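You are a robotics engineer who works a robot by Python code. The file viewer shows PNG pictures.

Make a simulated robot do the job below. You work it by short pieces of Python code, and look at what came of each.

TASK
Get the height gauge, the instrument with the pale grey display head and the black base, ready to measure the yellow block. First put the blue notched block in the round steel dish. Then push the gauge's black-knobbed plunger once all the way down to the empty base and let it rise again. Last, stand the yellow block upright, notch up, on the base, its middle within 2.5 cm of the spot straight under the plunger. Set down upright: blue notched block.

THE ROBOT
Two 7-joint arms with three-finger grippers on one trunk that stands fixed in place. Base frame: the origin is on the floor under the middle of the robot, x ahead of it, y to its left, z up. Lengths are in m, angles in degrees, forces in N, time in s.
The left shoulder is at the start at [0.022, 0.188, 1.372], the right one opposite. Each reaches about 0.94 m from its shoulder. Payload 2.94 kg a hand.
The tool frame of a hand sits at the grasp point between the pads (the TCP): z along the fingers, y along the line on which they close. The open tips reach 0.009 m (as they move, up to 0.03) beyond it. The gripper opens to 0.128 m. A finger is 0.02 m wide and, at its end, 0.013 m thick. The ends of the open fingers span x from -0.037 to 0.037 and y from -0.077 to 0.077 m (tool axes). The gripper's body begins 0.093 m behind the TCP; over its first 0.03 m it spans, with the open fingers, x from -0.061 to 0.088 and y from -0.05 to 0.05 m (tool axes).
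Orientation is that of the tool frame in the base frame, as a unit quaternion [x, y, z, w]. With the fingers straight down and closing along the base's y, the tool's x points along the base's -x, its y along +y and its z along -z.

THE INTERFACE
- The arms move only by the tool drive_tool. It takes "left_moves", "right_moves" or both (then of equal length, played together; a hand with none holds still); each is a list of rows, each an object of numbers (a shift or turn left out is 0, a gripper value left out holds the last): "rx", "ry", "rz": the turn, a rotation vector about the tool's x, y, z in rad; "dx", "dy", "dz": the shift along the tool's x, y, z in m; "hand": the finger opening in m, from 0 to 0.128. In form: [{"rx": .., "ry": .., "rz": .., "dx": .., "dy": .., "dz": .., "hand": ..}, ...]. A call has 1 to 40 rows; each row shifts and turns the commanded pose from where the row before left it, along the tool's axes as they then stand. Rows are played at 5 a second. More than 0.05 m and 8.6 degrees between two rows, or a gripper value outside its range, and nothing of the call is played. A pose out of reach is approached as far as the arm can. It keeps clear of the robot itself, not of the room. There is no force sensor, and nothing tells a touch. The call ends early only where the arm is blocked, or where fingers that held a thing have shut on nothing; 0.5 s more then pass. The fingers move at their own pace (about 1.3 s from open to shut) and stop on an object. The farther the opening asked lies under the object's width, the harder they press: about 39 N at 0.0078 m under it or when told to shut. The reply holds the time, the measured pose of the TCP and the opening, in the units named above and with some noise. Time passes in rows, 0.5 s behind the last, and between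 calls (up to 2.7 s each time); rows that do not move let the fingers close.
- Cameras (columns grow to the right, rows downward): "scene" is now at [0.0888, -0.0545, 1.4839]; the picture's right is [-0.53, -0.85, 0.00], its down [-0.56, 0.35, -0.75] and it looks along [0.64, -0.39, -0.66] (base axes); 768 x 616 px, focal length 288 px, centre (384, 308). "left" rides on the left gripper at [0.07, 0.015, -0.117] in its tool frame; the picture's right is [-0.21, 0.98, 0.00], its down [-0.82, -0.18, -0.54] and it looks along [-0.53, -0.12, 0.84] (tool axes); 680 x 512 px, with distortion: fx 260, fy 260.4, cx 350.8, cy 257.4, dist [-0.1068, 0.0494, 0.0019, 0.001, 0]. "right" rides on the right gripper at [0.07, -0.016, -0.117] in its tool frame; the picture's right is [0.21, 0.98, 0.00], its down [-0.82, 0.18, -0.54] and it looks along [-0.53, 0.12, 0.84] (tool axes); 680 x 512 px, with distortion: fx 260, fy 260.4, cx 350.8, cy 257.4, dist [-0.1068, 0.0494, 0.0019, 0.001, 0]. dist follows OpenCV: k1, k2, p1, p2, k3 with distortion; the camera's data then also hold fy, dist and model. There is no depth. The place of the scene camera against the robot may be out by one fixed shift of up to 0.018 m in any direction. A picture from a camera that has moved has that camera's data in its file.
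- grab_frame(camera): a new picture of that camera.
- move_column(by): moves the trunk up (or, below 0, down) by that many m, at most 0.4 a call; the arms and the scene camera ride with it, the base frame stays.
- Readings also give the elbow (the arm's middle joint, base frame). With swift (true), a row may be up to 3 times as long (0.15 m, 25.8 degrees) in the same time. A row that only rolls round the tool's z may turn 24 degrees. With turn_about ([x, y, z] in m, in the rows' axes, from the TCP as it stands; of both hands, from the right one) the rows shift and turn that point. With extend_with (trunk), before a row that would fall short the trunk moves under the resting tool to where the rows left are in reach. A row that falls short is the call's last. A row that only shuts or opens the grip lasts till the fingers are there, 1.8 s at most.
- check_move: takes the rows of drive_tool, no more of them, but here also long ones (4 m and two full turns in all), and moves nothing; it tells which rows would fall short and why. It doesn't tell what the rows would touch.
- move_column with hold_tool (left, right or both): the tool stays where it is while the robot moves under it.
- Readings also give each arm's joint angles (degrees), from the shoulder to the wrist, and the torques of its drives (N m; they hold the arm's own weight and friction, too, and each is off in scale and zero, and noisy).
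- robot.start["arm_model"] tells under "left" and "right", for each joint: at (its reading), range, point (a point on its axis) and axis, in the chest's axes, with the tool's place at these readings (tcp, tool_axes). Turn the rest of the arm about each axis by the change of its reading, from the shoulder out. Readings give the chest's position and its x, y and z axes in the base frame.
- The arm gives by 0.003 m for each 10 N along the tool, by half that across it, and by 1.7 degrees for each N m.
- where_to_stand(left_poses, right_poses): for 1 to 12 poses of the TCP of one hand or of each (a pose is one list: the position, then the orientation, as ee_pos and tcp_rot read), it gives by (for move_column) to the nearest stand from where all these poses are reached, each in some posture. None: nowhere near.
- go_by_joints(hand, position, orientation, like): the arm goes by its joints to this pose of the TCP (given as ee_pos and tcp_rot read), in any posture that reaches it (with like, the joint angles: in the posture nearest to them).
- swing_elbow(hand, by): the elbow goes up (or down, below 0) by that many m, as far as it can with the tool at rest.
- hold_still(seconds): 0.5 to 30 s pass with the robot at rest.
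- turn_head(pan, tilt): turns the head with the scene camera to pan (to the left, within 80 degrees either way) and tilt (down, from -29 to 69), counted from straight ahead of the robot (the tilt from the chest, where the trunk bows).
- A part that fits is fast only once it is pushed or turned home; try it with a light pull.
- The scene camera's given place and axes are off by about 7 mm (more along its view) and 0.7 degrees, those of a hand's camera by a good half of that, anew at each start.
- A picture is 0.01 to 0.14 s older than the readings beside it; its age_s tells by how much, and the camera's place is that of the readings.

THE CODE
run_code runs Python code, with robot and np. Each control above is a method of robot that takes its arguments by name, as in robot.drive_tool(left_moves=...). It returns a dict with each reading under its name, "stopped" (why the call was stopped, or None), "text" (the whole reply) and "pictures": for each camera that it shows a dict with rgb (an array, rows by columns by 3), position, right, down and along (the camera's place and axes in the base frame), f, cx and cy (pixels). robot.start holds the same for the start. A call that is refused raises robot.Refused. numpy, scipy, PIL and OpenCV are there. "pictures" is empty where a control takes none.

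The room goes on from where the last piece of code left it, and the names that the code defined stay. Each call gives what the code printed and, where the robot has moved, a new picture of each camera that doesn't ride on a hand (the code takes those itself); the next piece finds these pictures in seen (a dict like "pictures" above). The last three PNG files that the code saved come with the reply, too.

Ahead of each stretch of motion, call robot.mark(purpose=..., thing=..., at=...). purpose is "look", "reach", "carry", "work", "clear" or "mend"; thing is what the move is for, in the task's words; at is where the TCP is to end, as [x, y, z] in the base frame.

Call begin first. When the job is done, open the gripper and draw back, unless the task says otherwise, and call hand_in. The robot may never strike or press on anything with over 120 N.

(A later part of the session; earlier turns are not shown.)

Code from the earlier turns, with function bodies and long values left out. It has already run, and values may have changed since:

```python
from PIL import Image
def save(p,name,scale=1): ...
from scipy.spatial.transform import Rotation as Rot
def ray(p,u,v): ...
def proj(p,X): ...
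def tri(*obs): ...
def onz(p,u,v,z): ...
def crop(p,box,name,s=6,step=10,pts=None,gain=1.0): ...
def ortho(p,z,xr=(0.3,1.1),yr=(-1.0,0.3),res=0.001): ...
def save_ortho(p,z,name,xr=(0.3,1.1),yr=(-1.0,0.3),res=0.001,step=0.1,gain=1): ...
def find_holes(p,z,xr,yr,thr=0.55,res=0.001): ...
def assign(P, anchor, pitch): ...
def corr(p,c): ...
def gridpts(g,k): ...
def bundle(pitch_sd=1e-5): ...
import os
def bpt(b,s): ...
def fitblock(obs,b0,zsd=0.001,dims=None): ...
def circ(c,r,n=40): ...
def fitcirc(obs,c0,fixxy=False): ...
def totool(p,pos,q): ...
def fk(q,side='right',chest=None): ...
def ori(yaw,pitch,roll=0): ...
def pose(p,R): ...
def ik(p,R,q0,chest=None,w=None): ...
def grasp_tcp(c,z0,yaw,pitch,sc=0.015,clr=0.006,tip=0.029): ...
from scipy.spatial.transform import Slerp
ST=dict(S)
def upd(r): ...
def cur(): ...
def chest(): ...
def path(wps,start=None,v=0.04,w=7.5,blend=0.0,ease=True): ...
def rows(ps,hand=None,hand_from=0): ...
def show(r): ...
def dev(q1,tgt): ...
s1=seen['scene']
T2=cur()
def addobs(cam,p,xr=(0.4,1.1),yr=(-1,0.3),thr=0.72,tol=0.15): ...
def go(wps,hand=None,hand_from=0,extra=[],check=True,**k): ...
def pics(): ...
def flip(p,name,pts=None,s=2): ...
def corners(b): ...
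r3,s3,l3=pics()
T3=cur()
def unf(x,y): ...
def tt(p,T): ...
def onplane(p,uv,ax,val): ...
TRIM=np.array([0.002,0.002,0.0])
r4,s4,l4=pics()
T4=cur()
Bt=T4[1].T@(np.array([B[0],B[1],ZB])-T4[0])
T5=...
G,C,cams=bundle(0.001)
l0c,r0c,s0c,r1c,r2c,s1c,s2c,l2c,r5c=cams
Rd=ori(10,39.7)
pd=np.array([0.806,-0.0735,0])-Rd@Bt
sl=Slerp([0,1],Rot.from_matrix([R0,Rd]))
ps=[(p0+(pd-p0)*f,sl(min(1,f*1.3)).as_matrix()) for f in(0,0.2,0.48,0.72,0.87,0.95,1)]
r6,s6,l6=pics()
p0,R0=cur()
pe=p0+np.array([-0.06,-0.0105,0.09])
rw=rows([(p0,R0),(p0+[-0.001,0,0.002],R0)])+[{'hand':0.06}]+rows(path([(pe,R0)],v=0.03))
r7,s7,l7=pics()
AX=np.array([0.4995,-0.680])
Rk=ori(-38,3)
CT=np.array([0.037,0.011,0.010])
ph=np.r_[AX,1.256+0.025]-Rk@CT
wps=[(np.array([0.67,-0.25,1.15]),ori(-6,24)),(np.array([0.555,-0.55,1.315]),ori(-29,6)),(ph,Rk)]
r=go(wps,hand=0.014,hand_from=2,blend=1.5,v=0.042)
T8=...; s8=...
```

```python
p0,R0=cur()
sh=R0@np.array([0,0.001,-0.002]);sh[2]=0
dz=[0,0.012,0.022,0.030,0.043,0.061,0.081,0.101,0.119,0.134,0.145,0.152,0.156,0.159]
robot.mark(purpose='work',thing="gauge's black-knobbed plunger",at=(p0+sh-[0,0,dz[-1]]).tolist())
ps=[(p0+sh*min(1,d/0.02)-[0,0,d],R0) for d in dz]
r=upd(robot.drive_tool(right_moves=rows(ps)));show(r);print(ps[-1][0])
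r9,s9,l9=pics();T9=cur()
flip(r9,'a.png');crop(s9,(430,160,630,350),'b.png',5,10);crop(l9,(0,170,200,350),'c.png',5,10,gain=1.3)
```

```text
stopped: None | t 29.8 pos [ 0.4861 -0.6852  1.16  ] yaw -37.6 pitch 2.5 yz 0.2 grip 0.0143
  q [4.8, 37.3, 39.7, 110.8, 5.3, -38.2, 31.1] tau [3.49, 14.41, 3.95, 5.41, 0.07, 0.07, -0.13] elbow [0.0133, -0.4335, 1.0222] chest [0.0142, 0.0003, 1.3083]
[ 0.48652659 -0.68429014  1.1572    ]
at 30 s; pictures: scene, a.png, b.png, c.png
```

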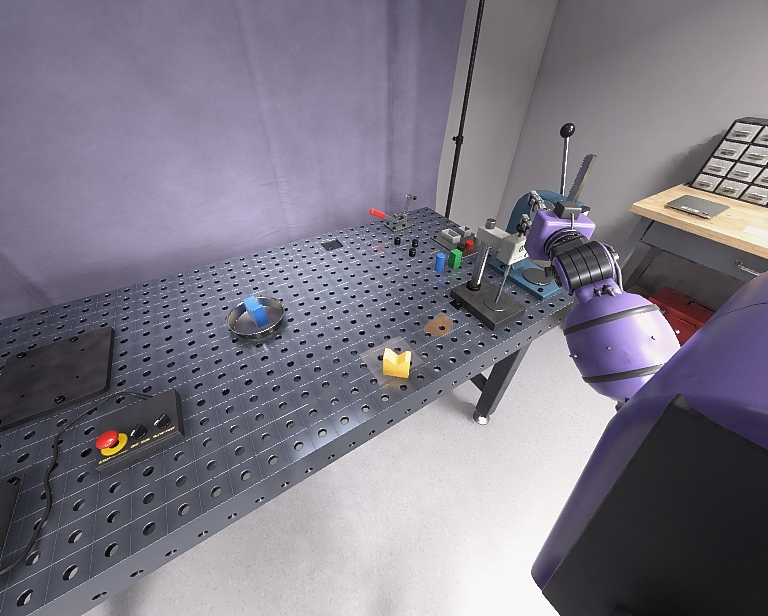

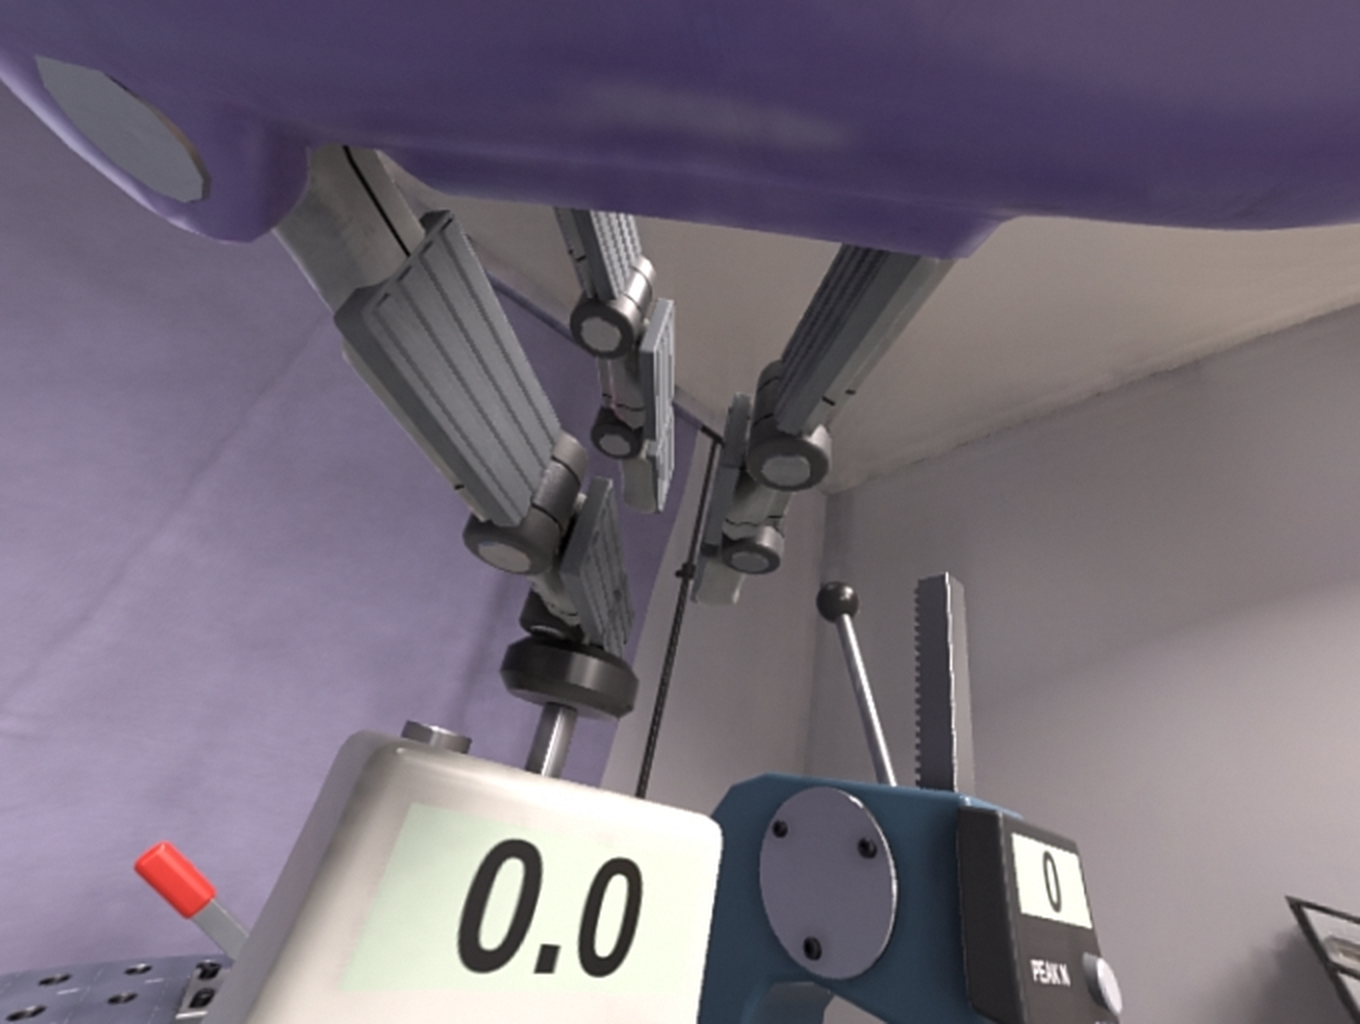

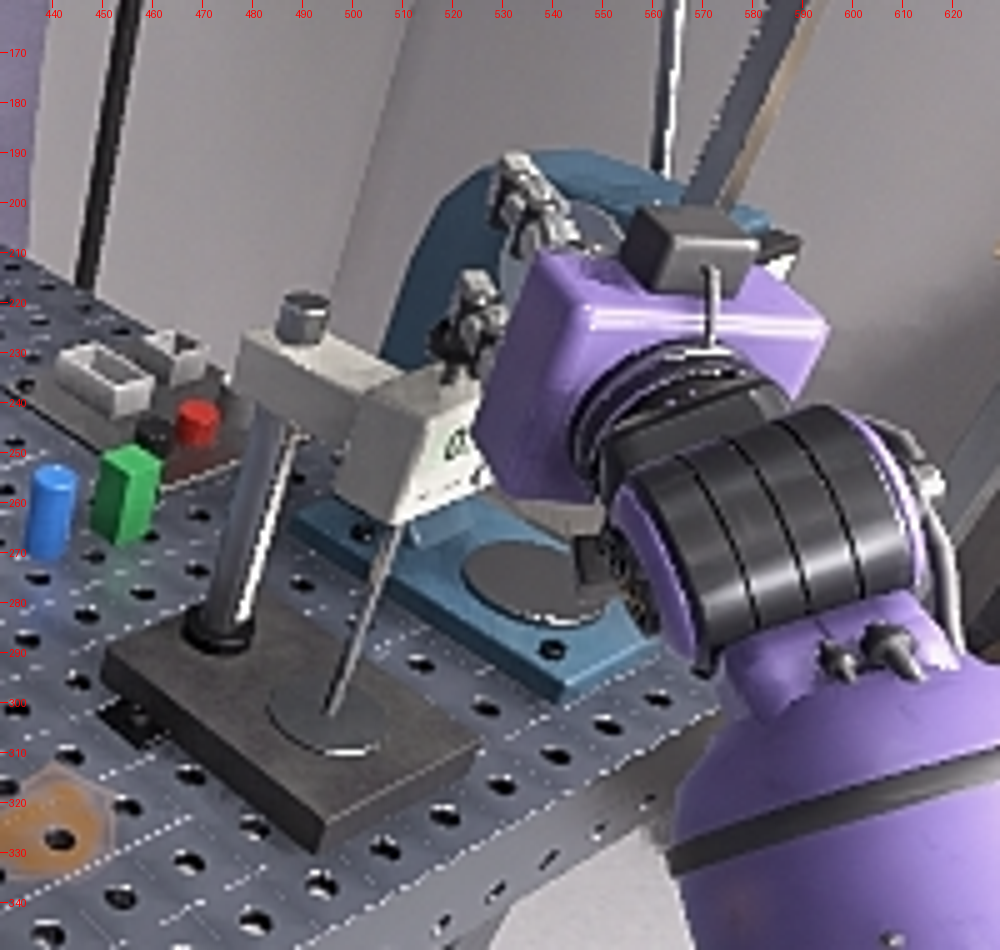

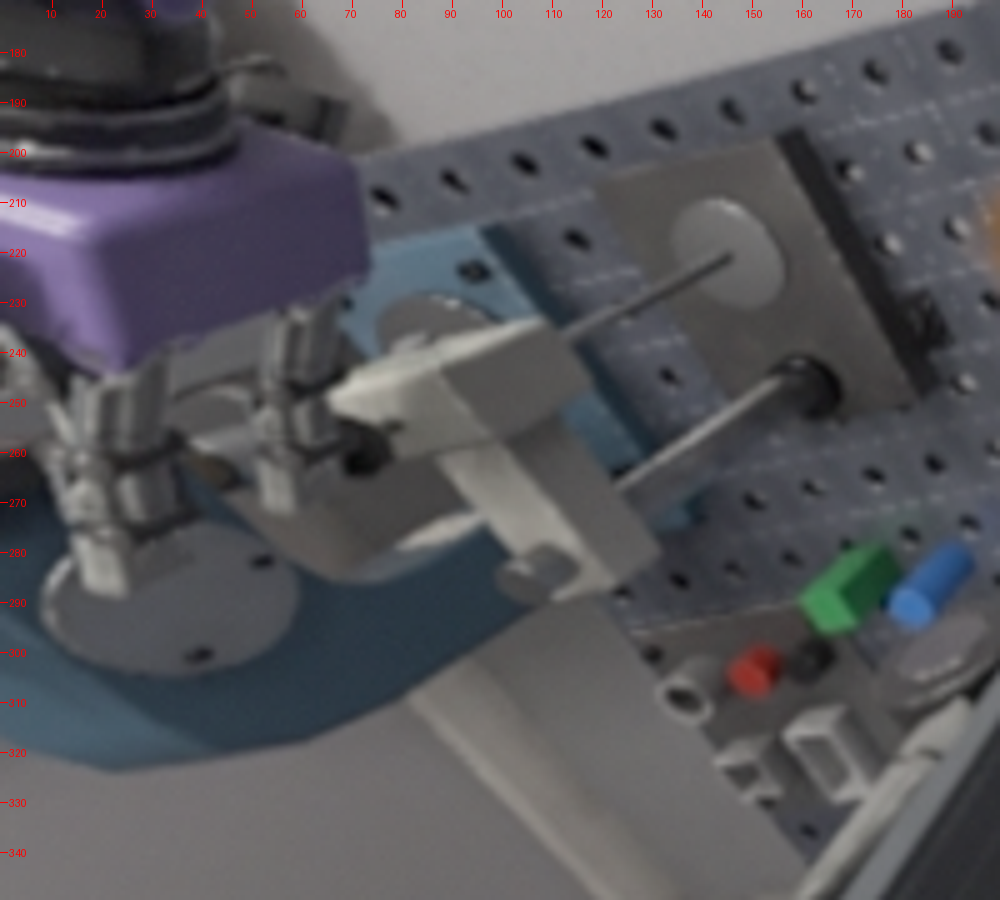

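```python
p0,R0=cur()
pe=p0+[0,0,0.152]
robot.mark(purpose='work',thing="gauge's black-knobbed plunger",at=pe.tolist())
go([(pe,ori(-37.6,3))],v=0.022)
r10,s10,l10=pics();T10=cur()
crop(s10,(430,120,630,350),'b.png',4,10)
print('spot',tri((s9,495.3,302.3),(l9,145.7,220.6)),onz(s9,495.3,302.3,0.882),onz(l9,145.7,220.6,0.882))
print('top box corner',tri((tt(s9,T9),556,202.5),(tt(s8,T8),600.5,93.5),(tt(l3,T3),95.5,211),(tt(l4,T4),110,220),(tt(l2c,T2),45,171)))
print('body corner',tri((tt(s9,T9),537,210),(tt(s8,T8),576,110.5),(tt(l3,T3),115.5,210),(tt(l4,T4),127,218.5),(tt(l9,T9),24,245)))
ims=[]
for p,b in((l10,(230,162,270,202)),(s10,(377,343,417,383)),(s1,(366,339,406,379))):
    crop(p,b,'t.png',12,5);ims.append(np.array(Image.open('t.png')))
Image.fromarray(np.hstack(ims)).save('c.png');os.remove('t.png')
```

```text
9 rows
stopped: None | t 31.8 pos [ 0.4884 -0.6858  1.3093] yaw -37.7 pitch 3.7 yz -0.3 grip 0.0143
  q [7.6, 55.1, 45.9, 114.6, 18.5, -56.9, 31.7] tau [6.55, 21.2, 8.51, 4.8, -0.71, 1.69, -0.08] elbow [0.0419, -0.5076, 1.1062] chest [0.0158, -0.0015, 1.3065]
spot (array([ 0.5029, -0.6858,  0.8779]), [0.0003, 0.0003]) [ 0.5001 -0.6808  0.882 ] [ 0.5021 -0.6822  0.882 ]
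top box corner (array([-0.0624,  0.0128, -0.109 ]), [0.0045, 0.0019, 0.0045, 0.0026, 0.002])
body corner (array([-0.0393,  0.0299, -0.0873]), [0.0053, 0.0017, 0.0053, 0.0046, 0.0049])
at 32 s; pictures: scene, b.png, c.png
```

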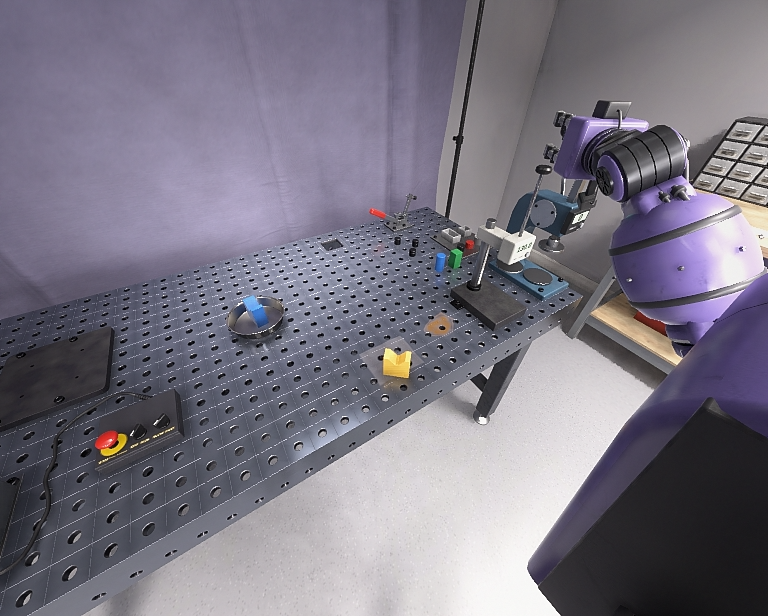

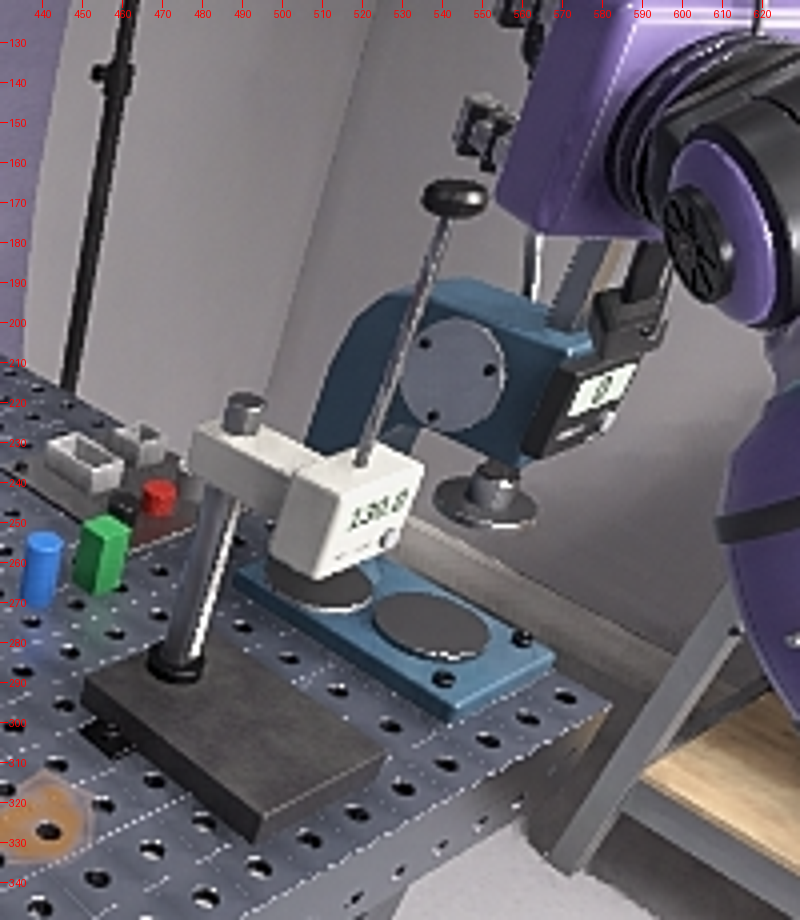

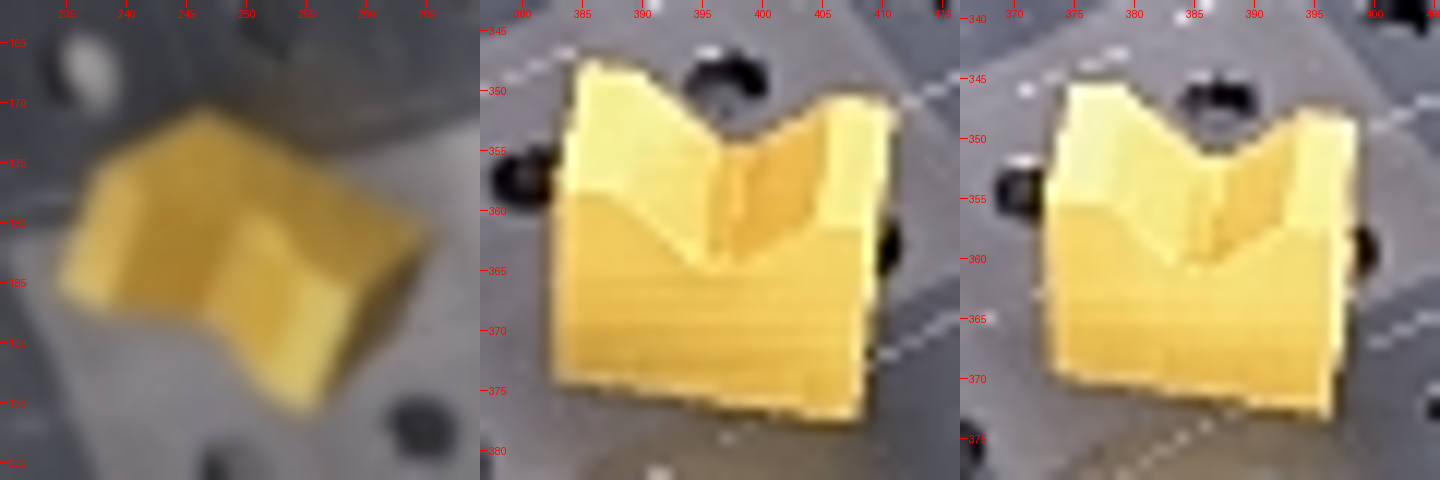

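```python
Y=fitblock([(s1c,(1,1,0),(372.8,369.7)),(s1c,(-1,1,0),(396.5,373.2)),(s1c,(1,1,1),(372.3,355.5)),(s1c,(-1,1,1),(397.8,358)),(s1c,(1,-1,1),(374.5,345.3)),(s1c,(-1,-1,1),(398.7,347.9)),
(s10,(1,1,0),(382.6,374.3)),(s10,(-1,1,0),(408.2,377.9)),(s10,(1,1,1),(382.6,358.3)),(s10,(-1,1,1),(410,361.7)),(s10,(1,-1,1),(384.7,347.3)),(s10,(-1,-1,1),(411,350.7)),
(l10,(-1,1,0),(246.3,170.2)),(l10,(1,1,0),(265.6,180.8)),(l10,(-1,1,1),(237.7,175.3)),(l10,(-1,-1,1),(234,185.8)),(l10,(1,-1,1),(255.6,196.3)),(l10,(1,1,1),(259,186)),
(l0c,(-1,1,0),(253,160)),(l0c,(1,1,0),(271,170)),(l0c,(-1,1,1),(246,165.7)),(l0c,(-1,-1,1),(242.7,175.5)),(l0c,(1,-1,1),(262.8,184.8)),(l0c,(1,1,1),(265.8,175)),
(r0c,(-1,1,0),(352,162.3)),(r0c,(-1,-1,1),(344,171)),(r0c,(1,-1,1),(356,189.5)),(r0c,(1,1,1),(364.7,183))],np.array([0.47,-0.31,G[2],0.9,0.06,0.03,0.06]))
yawY=np.degrees(Y[3])
py,Ry=grasp_tcp(Y,0.853,yawY,38);py=py+Ry@TRIM
pp,Rp=grasp_tcp((0.499,-0.680),0.881,-30,38)
ypre=py-Ry[:,2]*0.06+[0,0,0.02]
wpsY=[(np.array([0.475,-0.60,1.305]),ori(-27,6)),(np.array([0.425,-0.42,1.06]),ori(38,34)),(ypre,Ry)]
ps=path(wpsY,blend=1.2,v=0.042)
print(len(ps),robot.check_move(right_moves=rows(ps+[(py,Ry),(py+[0,0,0.06],Ry),(pp-Rp[:,2]*0.11,Rp),(pp,Rp)]))['text'])
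q=np.array(ST['right_joint angles'])
for p,R in ps[1:]+[(py,Ry)]:
    q,e=ik(p,R,q,chest());J=fk(q,chest=chest())[2];print(p.round(3),q.round(0),round(e,1),J[3].round(2),J[5].round(2),(p+R@[0.088,-0.03,-0.1]).round(3))
```

```text
[ 0.4718 -0.3161  0.8492] 49.2 [0.0613 0.0312 0.0609] res [-0.2  0.1 -0.1 -0.1 -0.4  0.1 -0.8 -0.5 -0.   0.2 -0.2  0.1  0.2 -0.
 -0.4 -0.1 -0.5  0.1 -0.3 -0.2 -0.2  0.1  0.1  0.1  0.1 -0.   0.2  0.7
 -0.4  0.1 -0.4  0.3 -0.4  0.  -0.5  0.5 -0.4 -0.2  0.2  0.7 -0.5 -0.2
 -0.7 -0.1 -0.7 -0.2 -0.5  0.3 -0.2 -0.1 -0.9 -1.   1.7 -0.4 -0.1 -0.4
  0.3]
17 every row is in reach
[ 0.486 -0.668  1.308] [  6.  55.  47. 117.  21. -58.  31.] 0.0 [ 0.04 -0.51  1.11] [ 0.29 -0.53  1.33] [ 0.381 -0.631  1.228]
[ 0.48  -0.636  1.306] [  4.  54.  48. 122.  25. -59.  31.] 0.0 [ 0.02 -0.51  1.11] [ 0.28 -0.51  1.33] [ 0.373 -0.606  1.227]
[ 0.475 -0.603  1.296] [  0.  54.  49. 126.  31. -58.  29.] 0.0 [ 0.   -0.51  1.11] [ 0.26 -0.5   1.32] [ 0.362 -0.583  1.22 ]
[ 0.469 -0.579  1.276] [ -4.  53.  50. 127.  39. -54.  25.] 0.0 [-0.02 -0.51  1.11] [ 0.25 -0.5   1.31] [ 0.352 -0.571  1.206]
[ 0.464 -0.56   1.25 ] [-10.  53.  50. 127.  48. -49.  18.] 0.0 [-0.05 -0.51  1.12] [ 0.24 -0.51  1.3 ] [ 0.343 -0.567  1.186]
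[ 0.459 -0.541  1.224] [-14.  53.  50. 126.  58. -45.  10.] 0.0 [-0.07 -0.51  1.13] [ 0.23 -0.51  1.29] [ 0.336 -0.562  1.167]
[ 0.453 -0.522  1.199] [-17.  54.  49. 125.  68. -43.  -0.] 0.0 [-0.08 -0.51  1.14] [ 0.23 -0.52  1.27] [ 0.332 -0.558  1.148]
[ 0.448 -0.503  1.173] [-19.  54.  48. 124.  78. -43. -11.] 0.0 [-0.09 -0.51  1.14] [ 0.23 -0.53  1.26] [ 0.329 -0.553  1.129]
[ 0.443 -0.484  1.147] [-19.  54.  46. 122.  86. -46. -21.] 0.0 [-0.09 -0.5   1.14] [ 0.23 -0.53  1.24] [ 0.328 -0.548  1.11 ]
[ 0.438 -0.465  1.122] [-18.  54.  43. 120.  93. -50. -30.] 0.0 [-0.08 -0.5   1.14] [ 0.24 -0.54  1.23] [ 0.329 -0.543  1.091]
[ 0.432 -0.447  1.096] [-17.  54.  40. 118.  97. -54. -37.] 0.0 [-0.08 -0.51  1.14] [ 0.25 -0.54  1.22] [ 0.332 -0.536  1.071]
[ 0.428 -0.427  1.069] [-15.  55.  36. 116. 100. -57. -43.] 0.0 [-0.07 -0.51  1.13] [ 0.26 -0.54  1.2 ] [ 0.338 -0.527  1.05 ]
[ 0.427 -0.407  1.039] [-13.  55.  31. 114. 100. -59. -47.] 0.0 [-0.06 -0.51  1.13] [ 0.28 -0.53  1.17] [ 0.346 -0.515  1.023]
[ 0.43  -0.385  1.005] [-10.  54.  25. 113.  99. -59. -51.] 0.0 [-0.04 -0.5   1.11] [ 0.29 -0.52  1.15] [ 0.356 -0.499  0.993]
[ 0.432 -0.367  0.977] [ -8.  54.  21. 111.  97. -59. -53.] 0.0 [-0.03 -0.5   1.1 ] [ 0.3  -0.51  1.12] [ 0.364 -0.486  0.968]
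[ 0.433 -0.357  0.961] [ -6.  53.  18. 110.  97. -60. -55.] 0.0 [-0.03 -0.5   1.1 ] [ 0.31 -0.5   1.11] [ 0.369 -0.478  0.954]
[ 0.464 -0.322  0.904] [  1.  48.   8. 105.  89. -56. -56.] 0.0 [ 0.   -0.48  1.06] [ 0.34 -0.46  1.05] [ 0.4   -0.442  0.897]
at 32 s; pictures: scene
```

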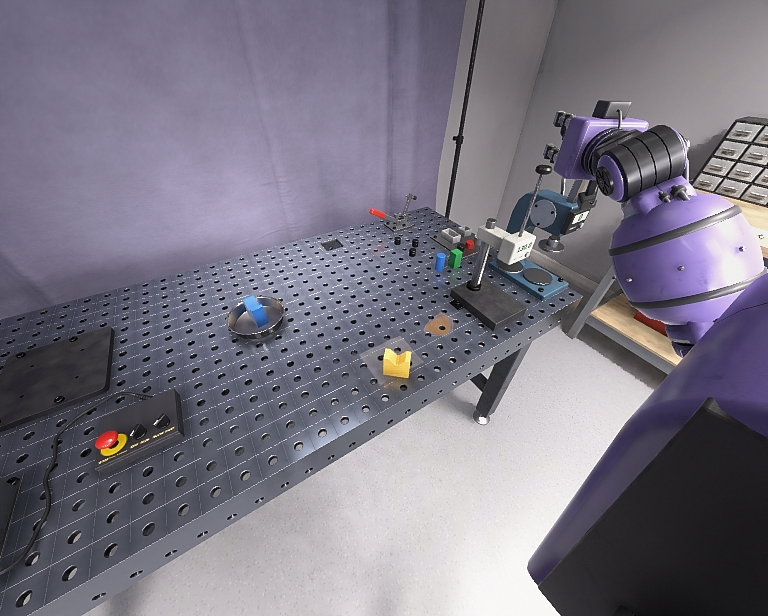

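```python
robot.mark(purpose='reach',thing='yellow block',at=py.tolist())
r=go(wpsY,hand=0.066,hand_from=3,blend=1.2,v=0.042)
if r:
    print(ypre)
    r11,s11,l11=pics();T11=cur()
    flip(r11,'a.png',corners(Y));crop(r11,(290,50,420,230),'b.png',6,10)
```

```text
16 rows
stopped: None | t 35.5 pos [ 0.4322 -0.3569  0.9602] yaw 48.9 pitch 37.8 yz -0.3 grip 0.0656
  q [-8.3, 57.6, 15.2, 110.0, 100.2, -54.0, -56.3] tau [4.1, 15.08, 9.3, 5.13, 1.21, 0.86, -0.04] elbow [-0.0289, -0.5111, 1.1222] chest [0.0157, -0.0016, 1.3069]
[ 0.43349932 -0.35747809  0.96137425]
at 35 s; pictures: scene, a.png, b.png
```

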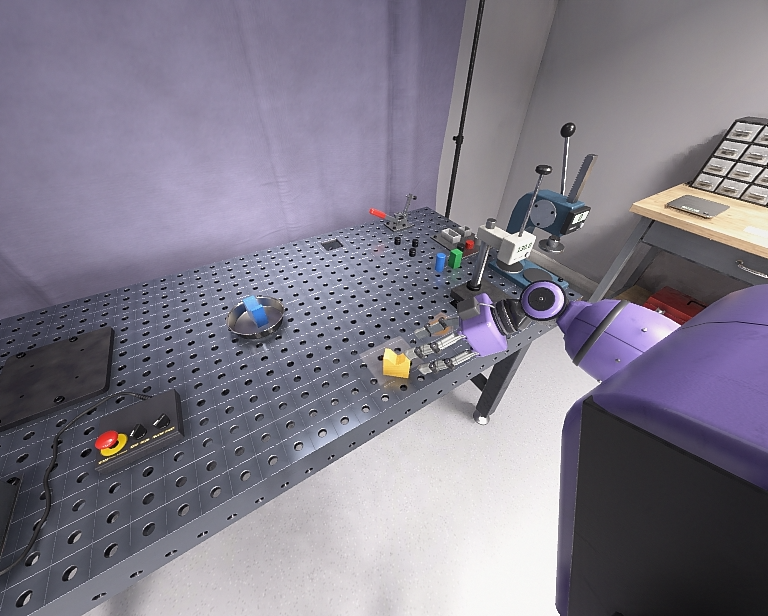

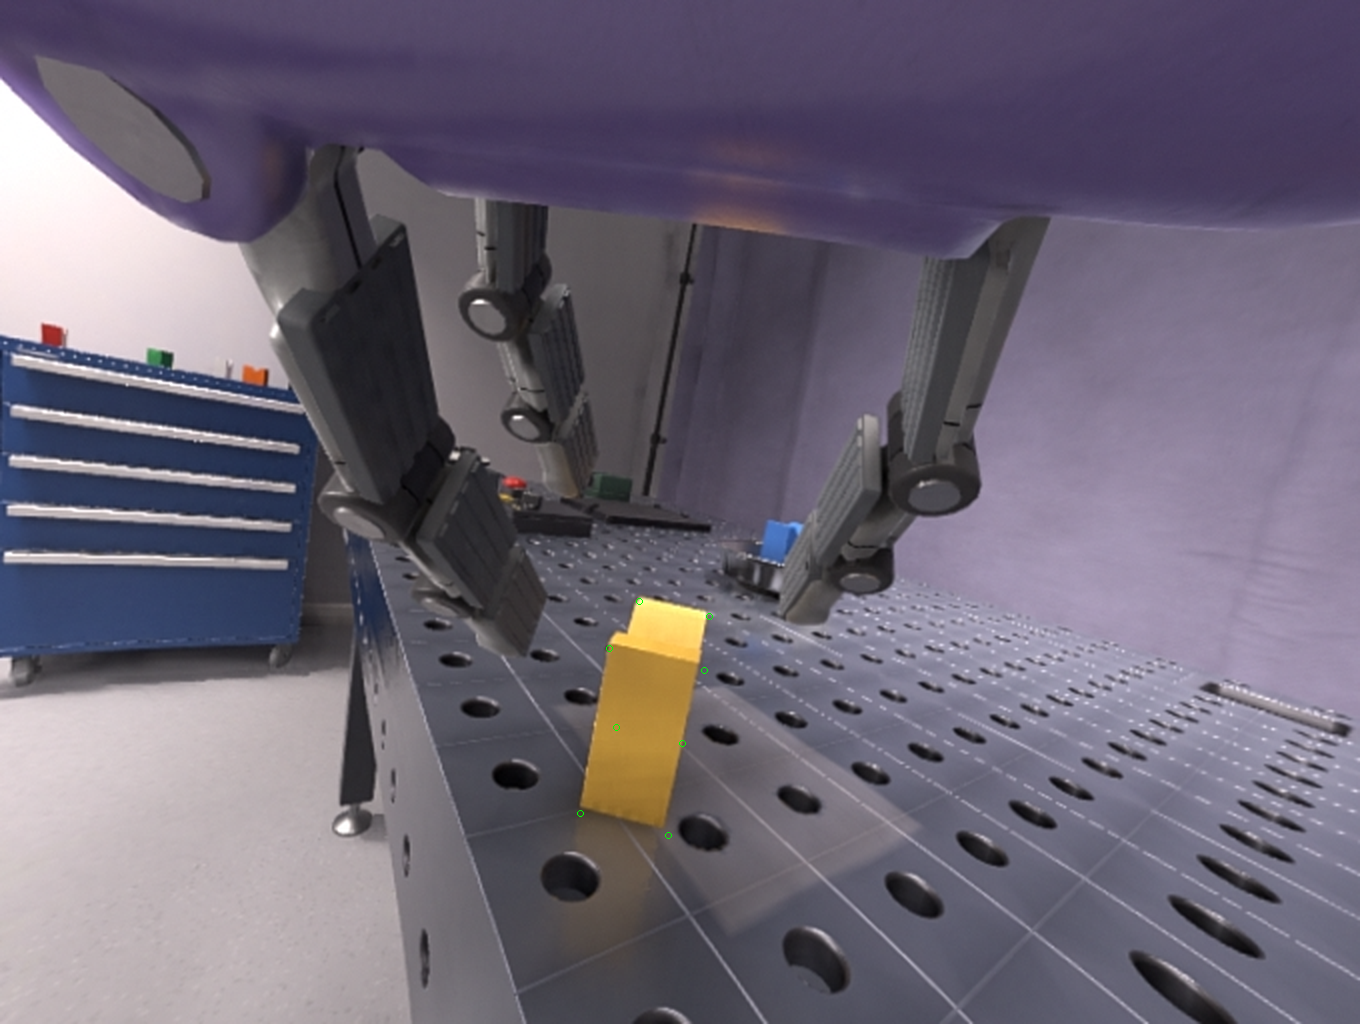

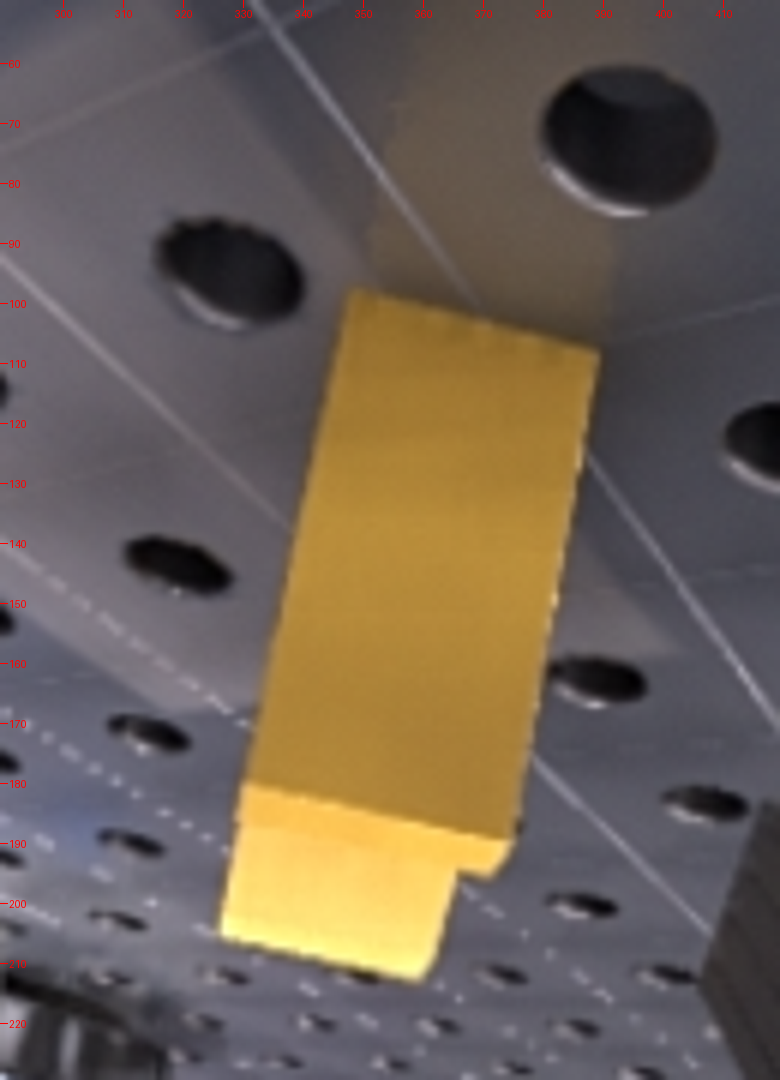

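```python
dims=np.array([0.060,0.030,0.062])
Y2=fitblock([(r11,(-1,-1,0),(347.5,97.3)),(r11,(-1,1,0),(389.5,107.8)),(r11,(-1,-1,1),(329.7,179.7)),(r11,(-1,1,1),(375,190)),(r11,(1,-1,1),(325.6,205.7)),(r11,(1,1,1),(360.5,213.5))],Y,0.01,dims)
Bh=fitblock([(r5c,(-1,-1,0),unf(687,773)),(r5c,(-1,1,0),unf(562,742)),(r5c,(-1,-1,1),unf(742,507)),(r5c,(-1,1,1),unf(603,480)),(r5c,(1,-1,1),unf(737,490)),(r5c,(1,1,1),unf(644,472))],np.r_[0.805,-0.076,0.92,0.17,dims],0.01,dims)
h=np.array([np.cos(np.radians(9.8)),np.sin(np.radians(9.8)),0]);n=np.cross([0,0,1],h);d=Bh[:3]-T5[0]
print('blue foot rel TCP (s,lat,z)',d@h,d@n,d[2],'tool',T5[1].T@d)
h=np.array([np.cos(Y2[3]),np.sin(Y2[3]),0]);n=np.cross([0,0,1],h);d=Y2[:3]-py
print('yellow foot rel planned TCP',d@h,d@n,d[2])
```

```text
[ 0.4717 -0.3143  0.8502] 49.2 [0.0606 0.0302 0.0613] res [ 0.1 -0.3 -0.3  0.2  0.2 -0.1  0.4  0.1  0.3  0.6 -0.1 -0.5 -0.7  0.3
  0.1 -0.3]
[ 0.8059 -0.0825  0.9169] 9.4 [0.0589 0.0304 0.0628] res [-0.2 -0.5  0.2 -0.2 -0.2  0.3 -0.2  0.7 -0.9  0.   1.2 -0.5  0.4 -0.5
  0.2  0.4]
blue foot rel TCP (s,lat,z) 0.006897583284590612 -0.0043686561545300635 -0.055850133064289764 tool [ 0.0384007  -0.00471585  0.041098  ]
yellow foot rel planned TCP 0.010343936206535101 -0.0007724118202212665 -0.05420231330848857
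at 35 s; pictures: none, as the robot has not moved
```

```python
py=Y2[:3]-0.008*h+0.0045*n+[0,0,0.055];Ry=ori(49.2,38)
robot.mark(purpose='reach',thing='yellow block',at=py.tolist())
r=go([(py,Ry)],v=0.02,extra=[{'hand':0.022},{}]);print(py)
r12,s12,l12=pics();T12=cur()
flip(r12,'a.png',corners(Y2));crop(s12,(350,290,520,410),'b.png',6,10)
```

```text
8 rows
stopped: None | t 38.2 pos [ 0.4652 -0.3185  0.9052] yaw 49.4 pitch 38.1 yz 0.2 grip 0.0301
  q [0.3, 53.6, 4.2, 105.3, 93.0, -50.5, -55.1] tau [6.83, 15.45, 9.04, 6.74, 0.89, 1.0, 0.0] elbow [0.0109, -0.4952, 1.0884] chest [0.0157, -0.0016, 1.3069]
[ 0.46307852 -0.31745329  0.90523225]
at 38 s; pictures: scene, a.png, b.png
```

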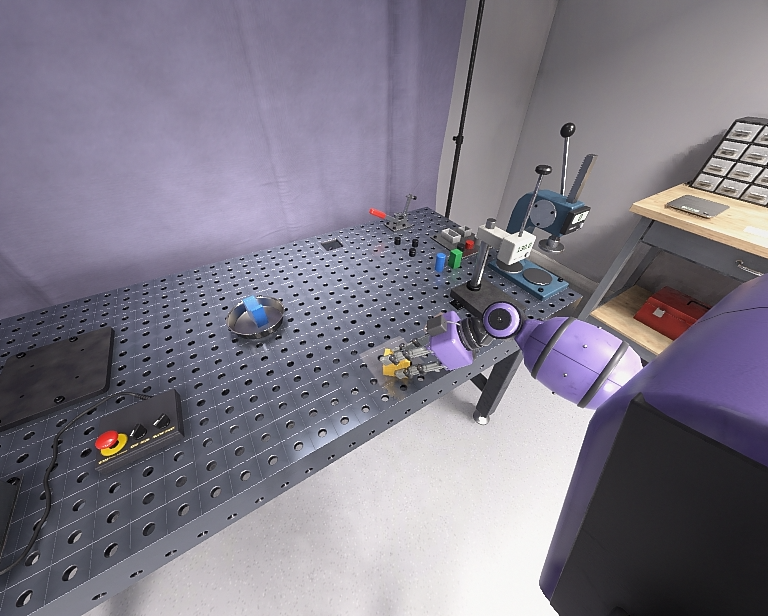

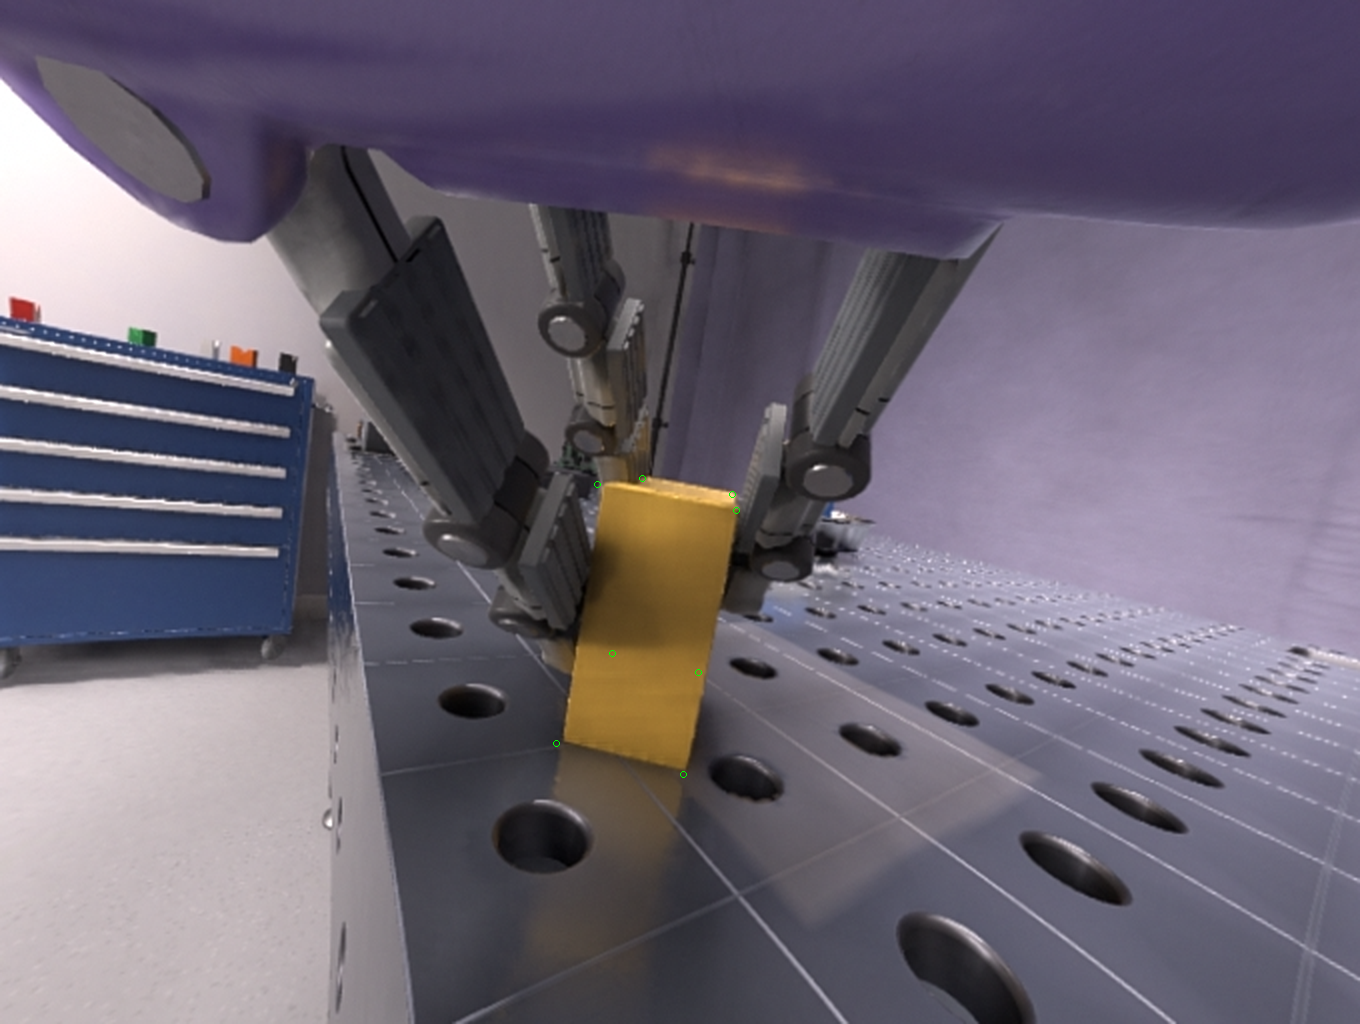

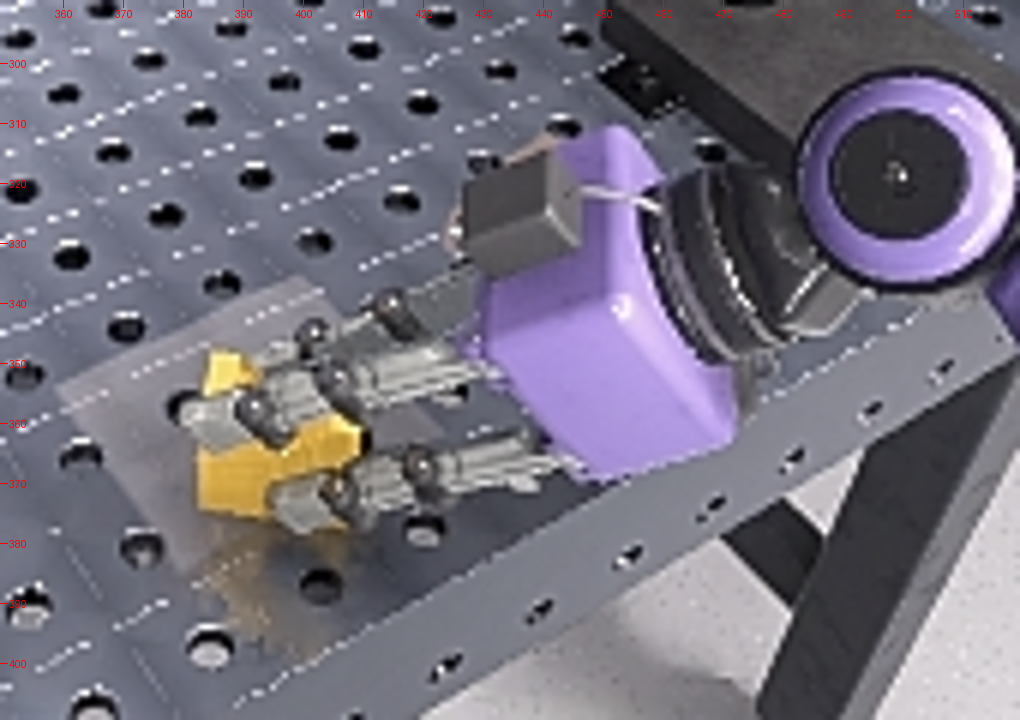

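```python
AX=np.array([0.500,-0.680]);yp=-30;Rp=ori(yp,38)
hp=np.array([np.cos(np.radians(yp)),np.sin(np.radians(yp)),0]);np_=np.cross([0,0,1],hp)
pp=np.r_[AX,0.9325]-(0.008+0.002)*hp+0.004*np_
def boxpts(x,y,z,n=7): return np.stack(np.meshgrid(np.linspace(*x,n),np.linspace(*y,n),np.linspace(*z,n)),-1).reshape(-1,3)
HP=np.vstack([boxpts((-0.042,0.042),(-0.05,0.05),(-0.15,-0.09),11),boxpts((-0.063,-0.04),(-0.02,0.02),(-0.145,-0.102)),boxpts((0.04,0.09),(-0.04,0.01),(-0.15,-0.1)),boxpts((-0.038,0.038),(0.012,0.055),(-0.09,0.03),11),boxpts((-0.011,0.011),(-0.055,-0.012),(-0.09,0.03)),boxpts((-0.045,0.045),(-0.055,0.055),(-0.28,-0.15))])
def clear(p,R):
    X=p+HP@R.T
    def bx(lo,hi): return np.linalg.norm(np.maximum(0,np.maximum(np.array(lo)-X,X-np.array(hi))),axis=1).min()
    def cy(c,r,z0,z1): return np.hypot(np.maximum(0,np.hypot(*(X[:,:2]-c).T)-r),np.maximum(0,np.maximum(z0-X[:,2],X[:,2]-z1))).min()
    return np.round([bx((0.475,-0.72,1.038),(0.52,-0.64,1.1)),cy(AX,0.035,1.007,1.015),cy([0.586,-0.68],0.02,0.88,1.11),bx((0.44,-0.745,0.85),(0.618,-0.613,0.879))],3)
p0,R0=cur()
ppre=pp-hp*0.04+[0,0,0.024]
wps=[(p0+[-0.002,-0.008,0.045],R0),(np.array([0.44,-0.56,0.968]),ori(-22,38)),(np.array([0.437,-0.63,0.962]),Rp),(ppre,Rp)]
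ps=path(wps,blend=0.8,v=0.034)
for p,R in ps[-9:]+[(pp+[0,0,0.006],Rp),(pp,Rp)]: print(p.round(3),clear(p,R))
if min(clear(p,R).min() for p,R in ps)>0.012:
    robot.mark(purpose='carry',thing='yellow block',at=pp.tolist())
    r=go(wps,blend=0.8,v=0.034);print(ppre)
    r13,s13,l13=pics();T13=cur()
    flip(r13,'a.png',np.vstack([circ(np.r_[AX,1.008],0.033,24),circ(np.r_[AX,0.878],0.025,16),[[0.4415,-0.615,0.878],[0.4415,-0.744,0.878]]]));crop(l13,(30,130,230,300),'b.png',5,10,gain=1.3)
```

```text
[ 0.45  -0.463  0.961] [0.134 0.137 0.173 0.112]
[ 0.447 -0.487  0.962] [0.118 0.116 0.156 0.091]
[ 0.445 -0.51   0.964] [0.103 0.097 0.142 0.074]
[ 0.443 -0.534  0.966] [0.091 0.079 0.133 0.064]
[ 0.44  -0.558  0.967] [0.083 0.066 0.129 0.061]
[ 0.439 -0.588  0.966] [0.068 0.057 0.109 0.052]
[ 0.44  -0.62   0.963] [0.048 0.034 0.09  0.035]
[ 0.449 -0.641  0.959] [0.038 0.02  0.071 0.032]
[ 0.459 -0.652  0.957] [0.031 0.013 0.057 0.029]
[ 0.493 -0.672  0.938] [0.01  0.005 0.017 0.011]
[ 0.493 -0.672  0.932] [0.01  0.008 0.017 0.005]
16 rows
stopped: None | t 41.9 pos [ 0.4579 -0.651   0.9566] yaw -30.1 pitch 38.0 yz -0.0 grip 0.0301
  q [-2.6, 43.1, 30.4, 102.6, 31.0, -52.6, 20.6] tau [4.38, 18.01, 9.13, 8.06, -0.5, 1.65, -0.01] elbow [-0.027, -0.4587, 1.0524] chest [0.0155, -0.0016, 1.3069]
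[ 0.45869873 -0.6515359   0.9565    ]
at 42 s; pictures: scene, a.png, b.png
```

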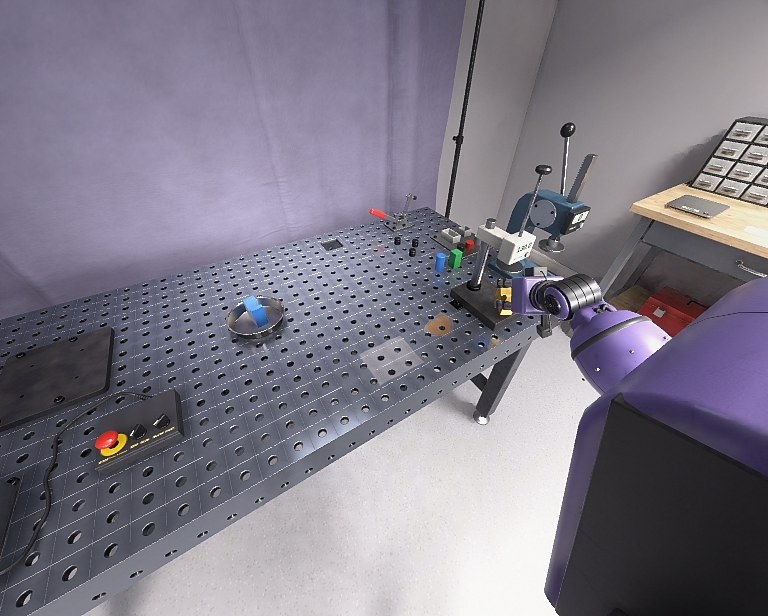

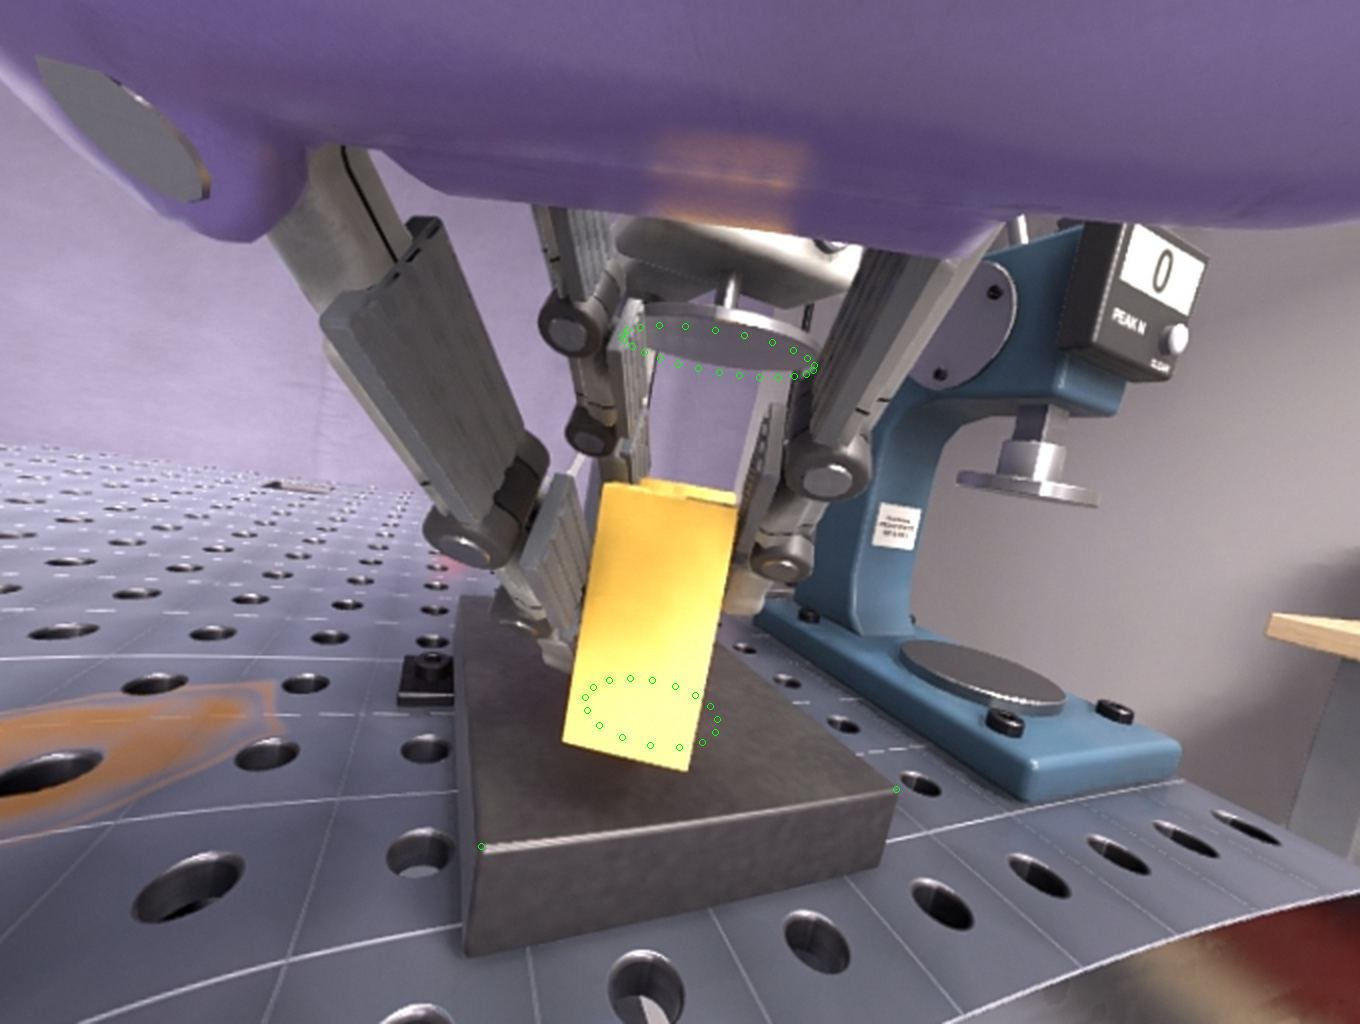

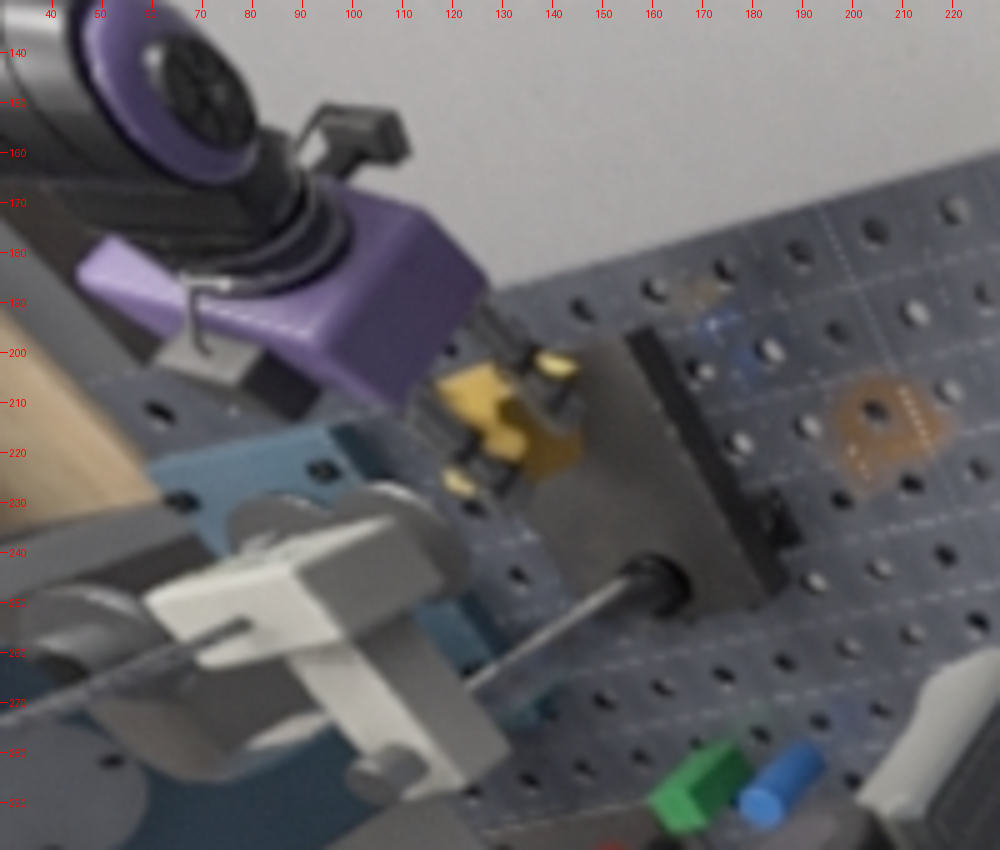

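```python
r4n=corr(corr(r4,np.zeros(6)),np.array([-0.0007,-0.0013,0,0,0,0]))
pl=fitcirc([(r13,*unf(*a)) for a in((690,314),(730,318),(770,328),(800,343),(818,364),(790,374),(750,372),(700,364),(660,353))]+[(r4n,*unf(*a)) for a in((700,285),(750,299),(800,304),(835,297),(660,245))],[0.5,-0.68,1.008,0.033])
pp=np.r_[AX,0.9315]-(0.008+0.005)*hp+0.004*np_
robot.mark(purpose='carry',thing='yellow block',at=pp.tolist())
p0,R0=cur();d=pp-p0
sl=Slerp([0,1],Rot.from_matrix([R0,Rp]))
ps=[(p0+d*[a,a,b],sl(a).as_matrix()) for a,b in((0,0),(0.18,0.15),(0.47,0.38),(0.75,0.58),(0.93,0.72),(1,0.85),(1,0.94),(1,1))]
print(np.min([clear(*x) for x in ps],0))
r=upd(robot.drive_tool(right_moves=rows(ps)));show(r);print(pp)
r14,s14,l14=pics();T14=cur()
flip(r14,'a.png',np.vstack([circ(np.r_[AX,1.008],0.033,24),circ(np.r_[AX,0.878],0.025,16),[[0.4415,-0.615,0.878],[0.4415,-0.744,0.878]]]));crop(l14,(30,130,230,300),'b.png',5,10,gain=1.3)
```

```text
[ 0.4873 -0.6726  1.0074  0.0332] [ 0.2  1.7  1.3 -1.4 -0.8  2.3  1.5  0.1 -1.6  0.7  1.   0.6 -4.1 -1.5]
[0.013 0.006 0.02  0.004]
stopped: None | t 43.4 pos [ 0.4906 -0.6701  0.9342] yaw -29.9 pitch 37.8 yz 0.1 grip 0.0301
  q [3.0, 44.3, 27.2, 93.2, 31.1, -48.6, 18.2] tau [5.4, 17.77, 6.53, 6.42, 0.1, 0.75, -0.07] elbow [0.0108, -0.4638, 1.0482] chest [0.0139, -0.0003, 1.307]
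[ 0.49074167 -0.6700359   0.9315    ]
at 43 s; pictures: scene, a.png, b.png
```

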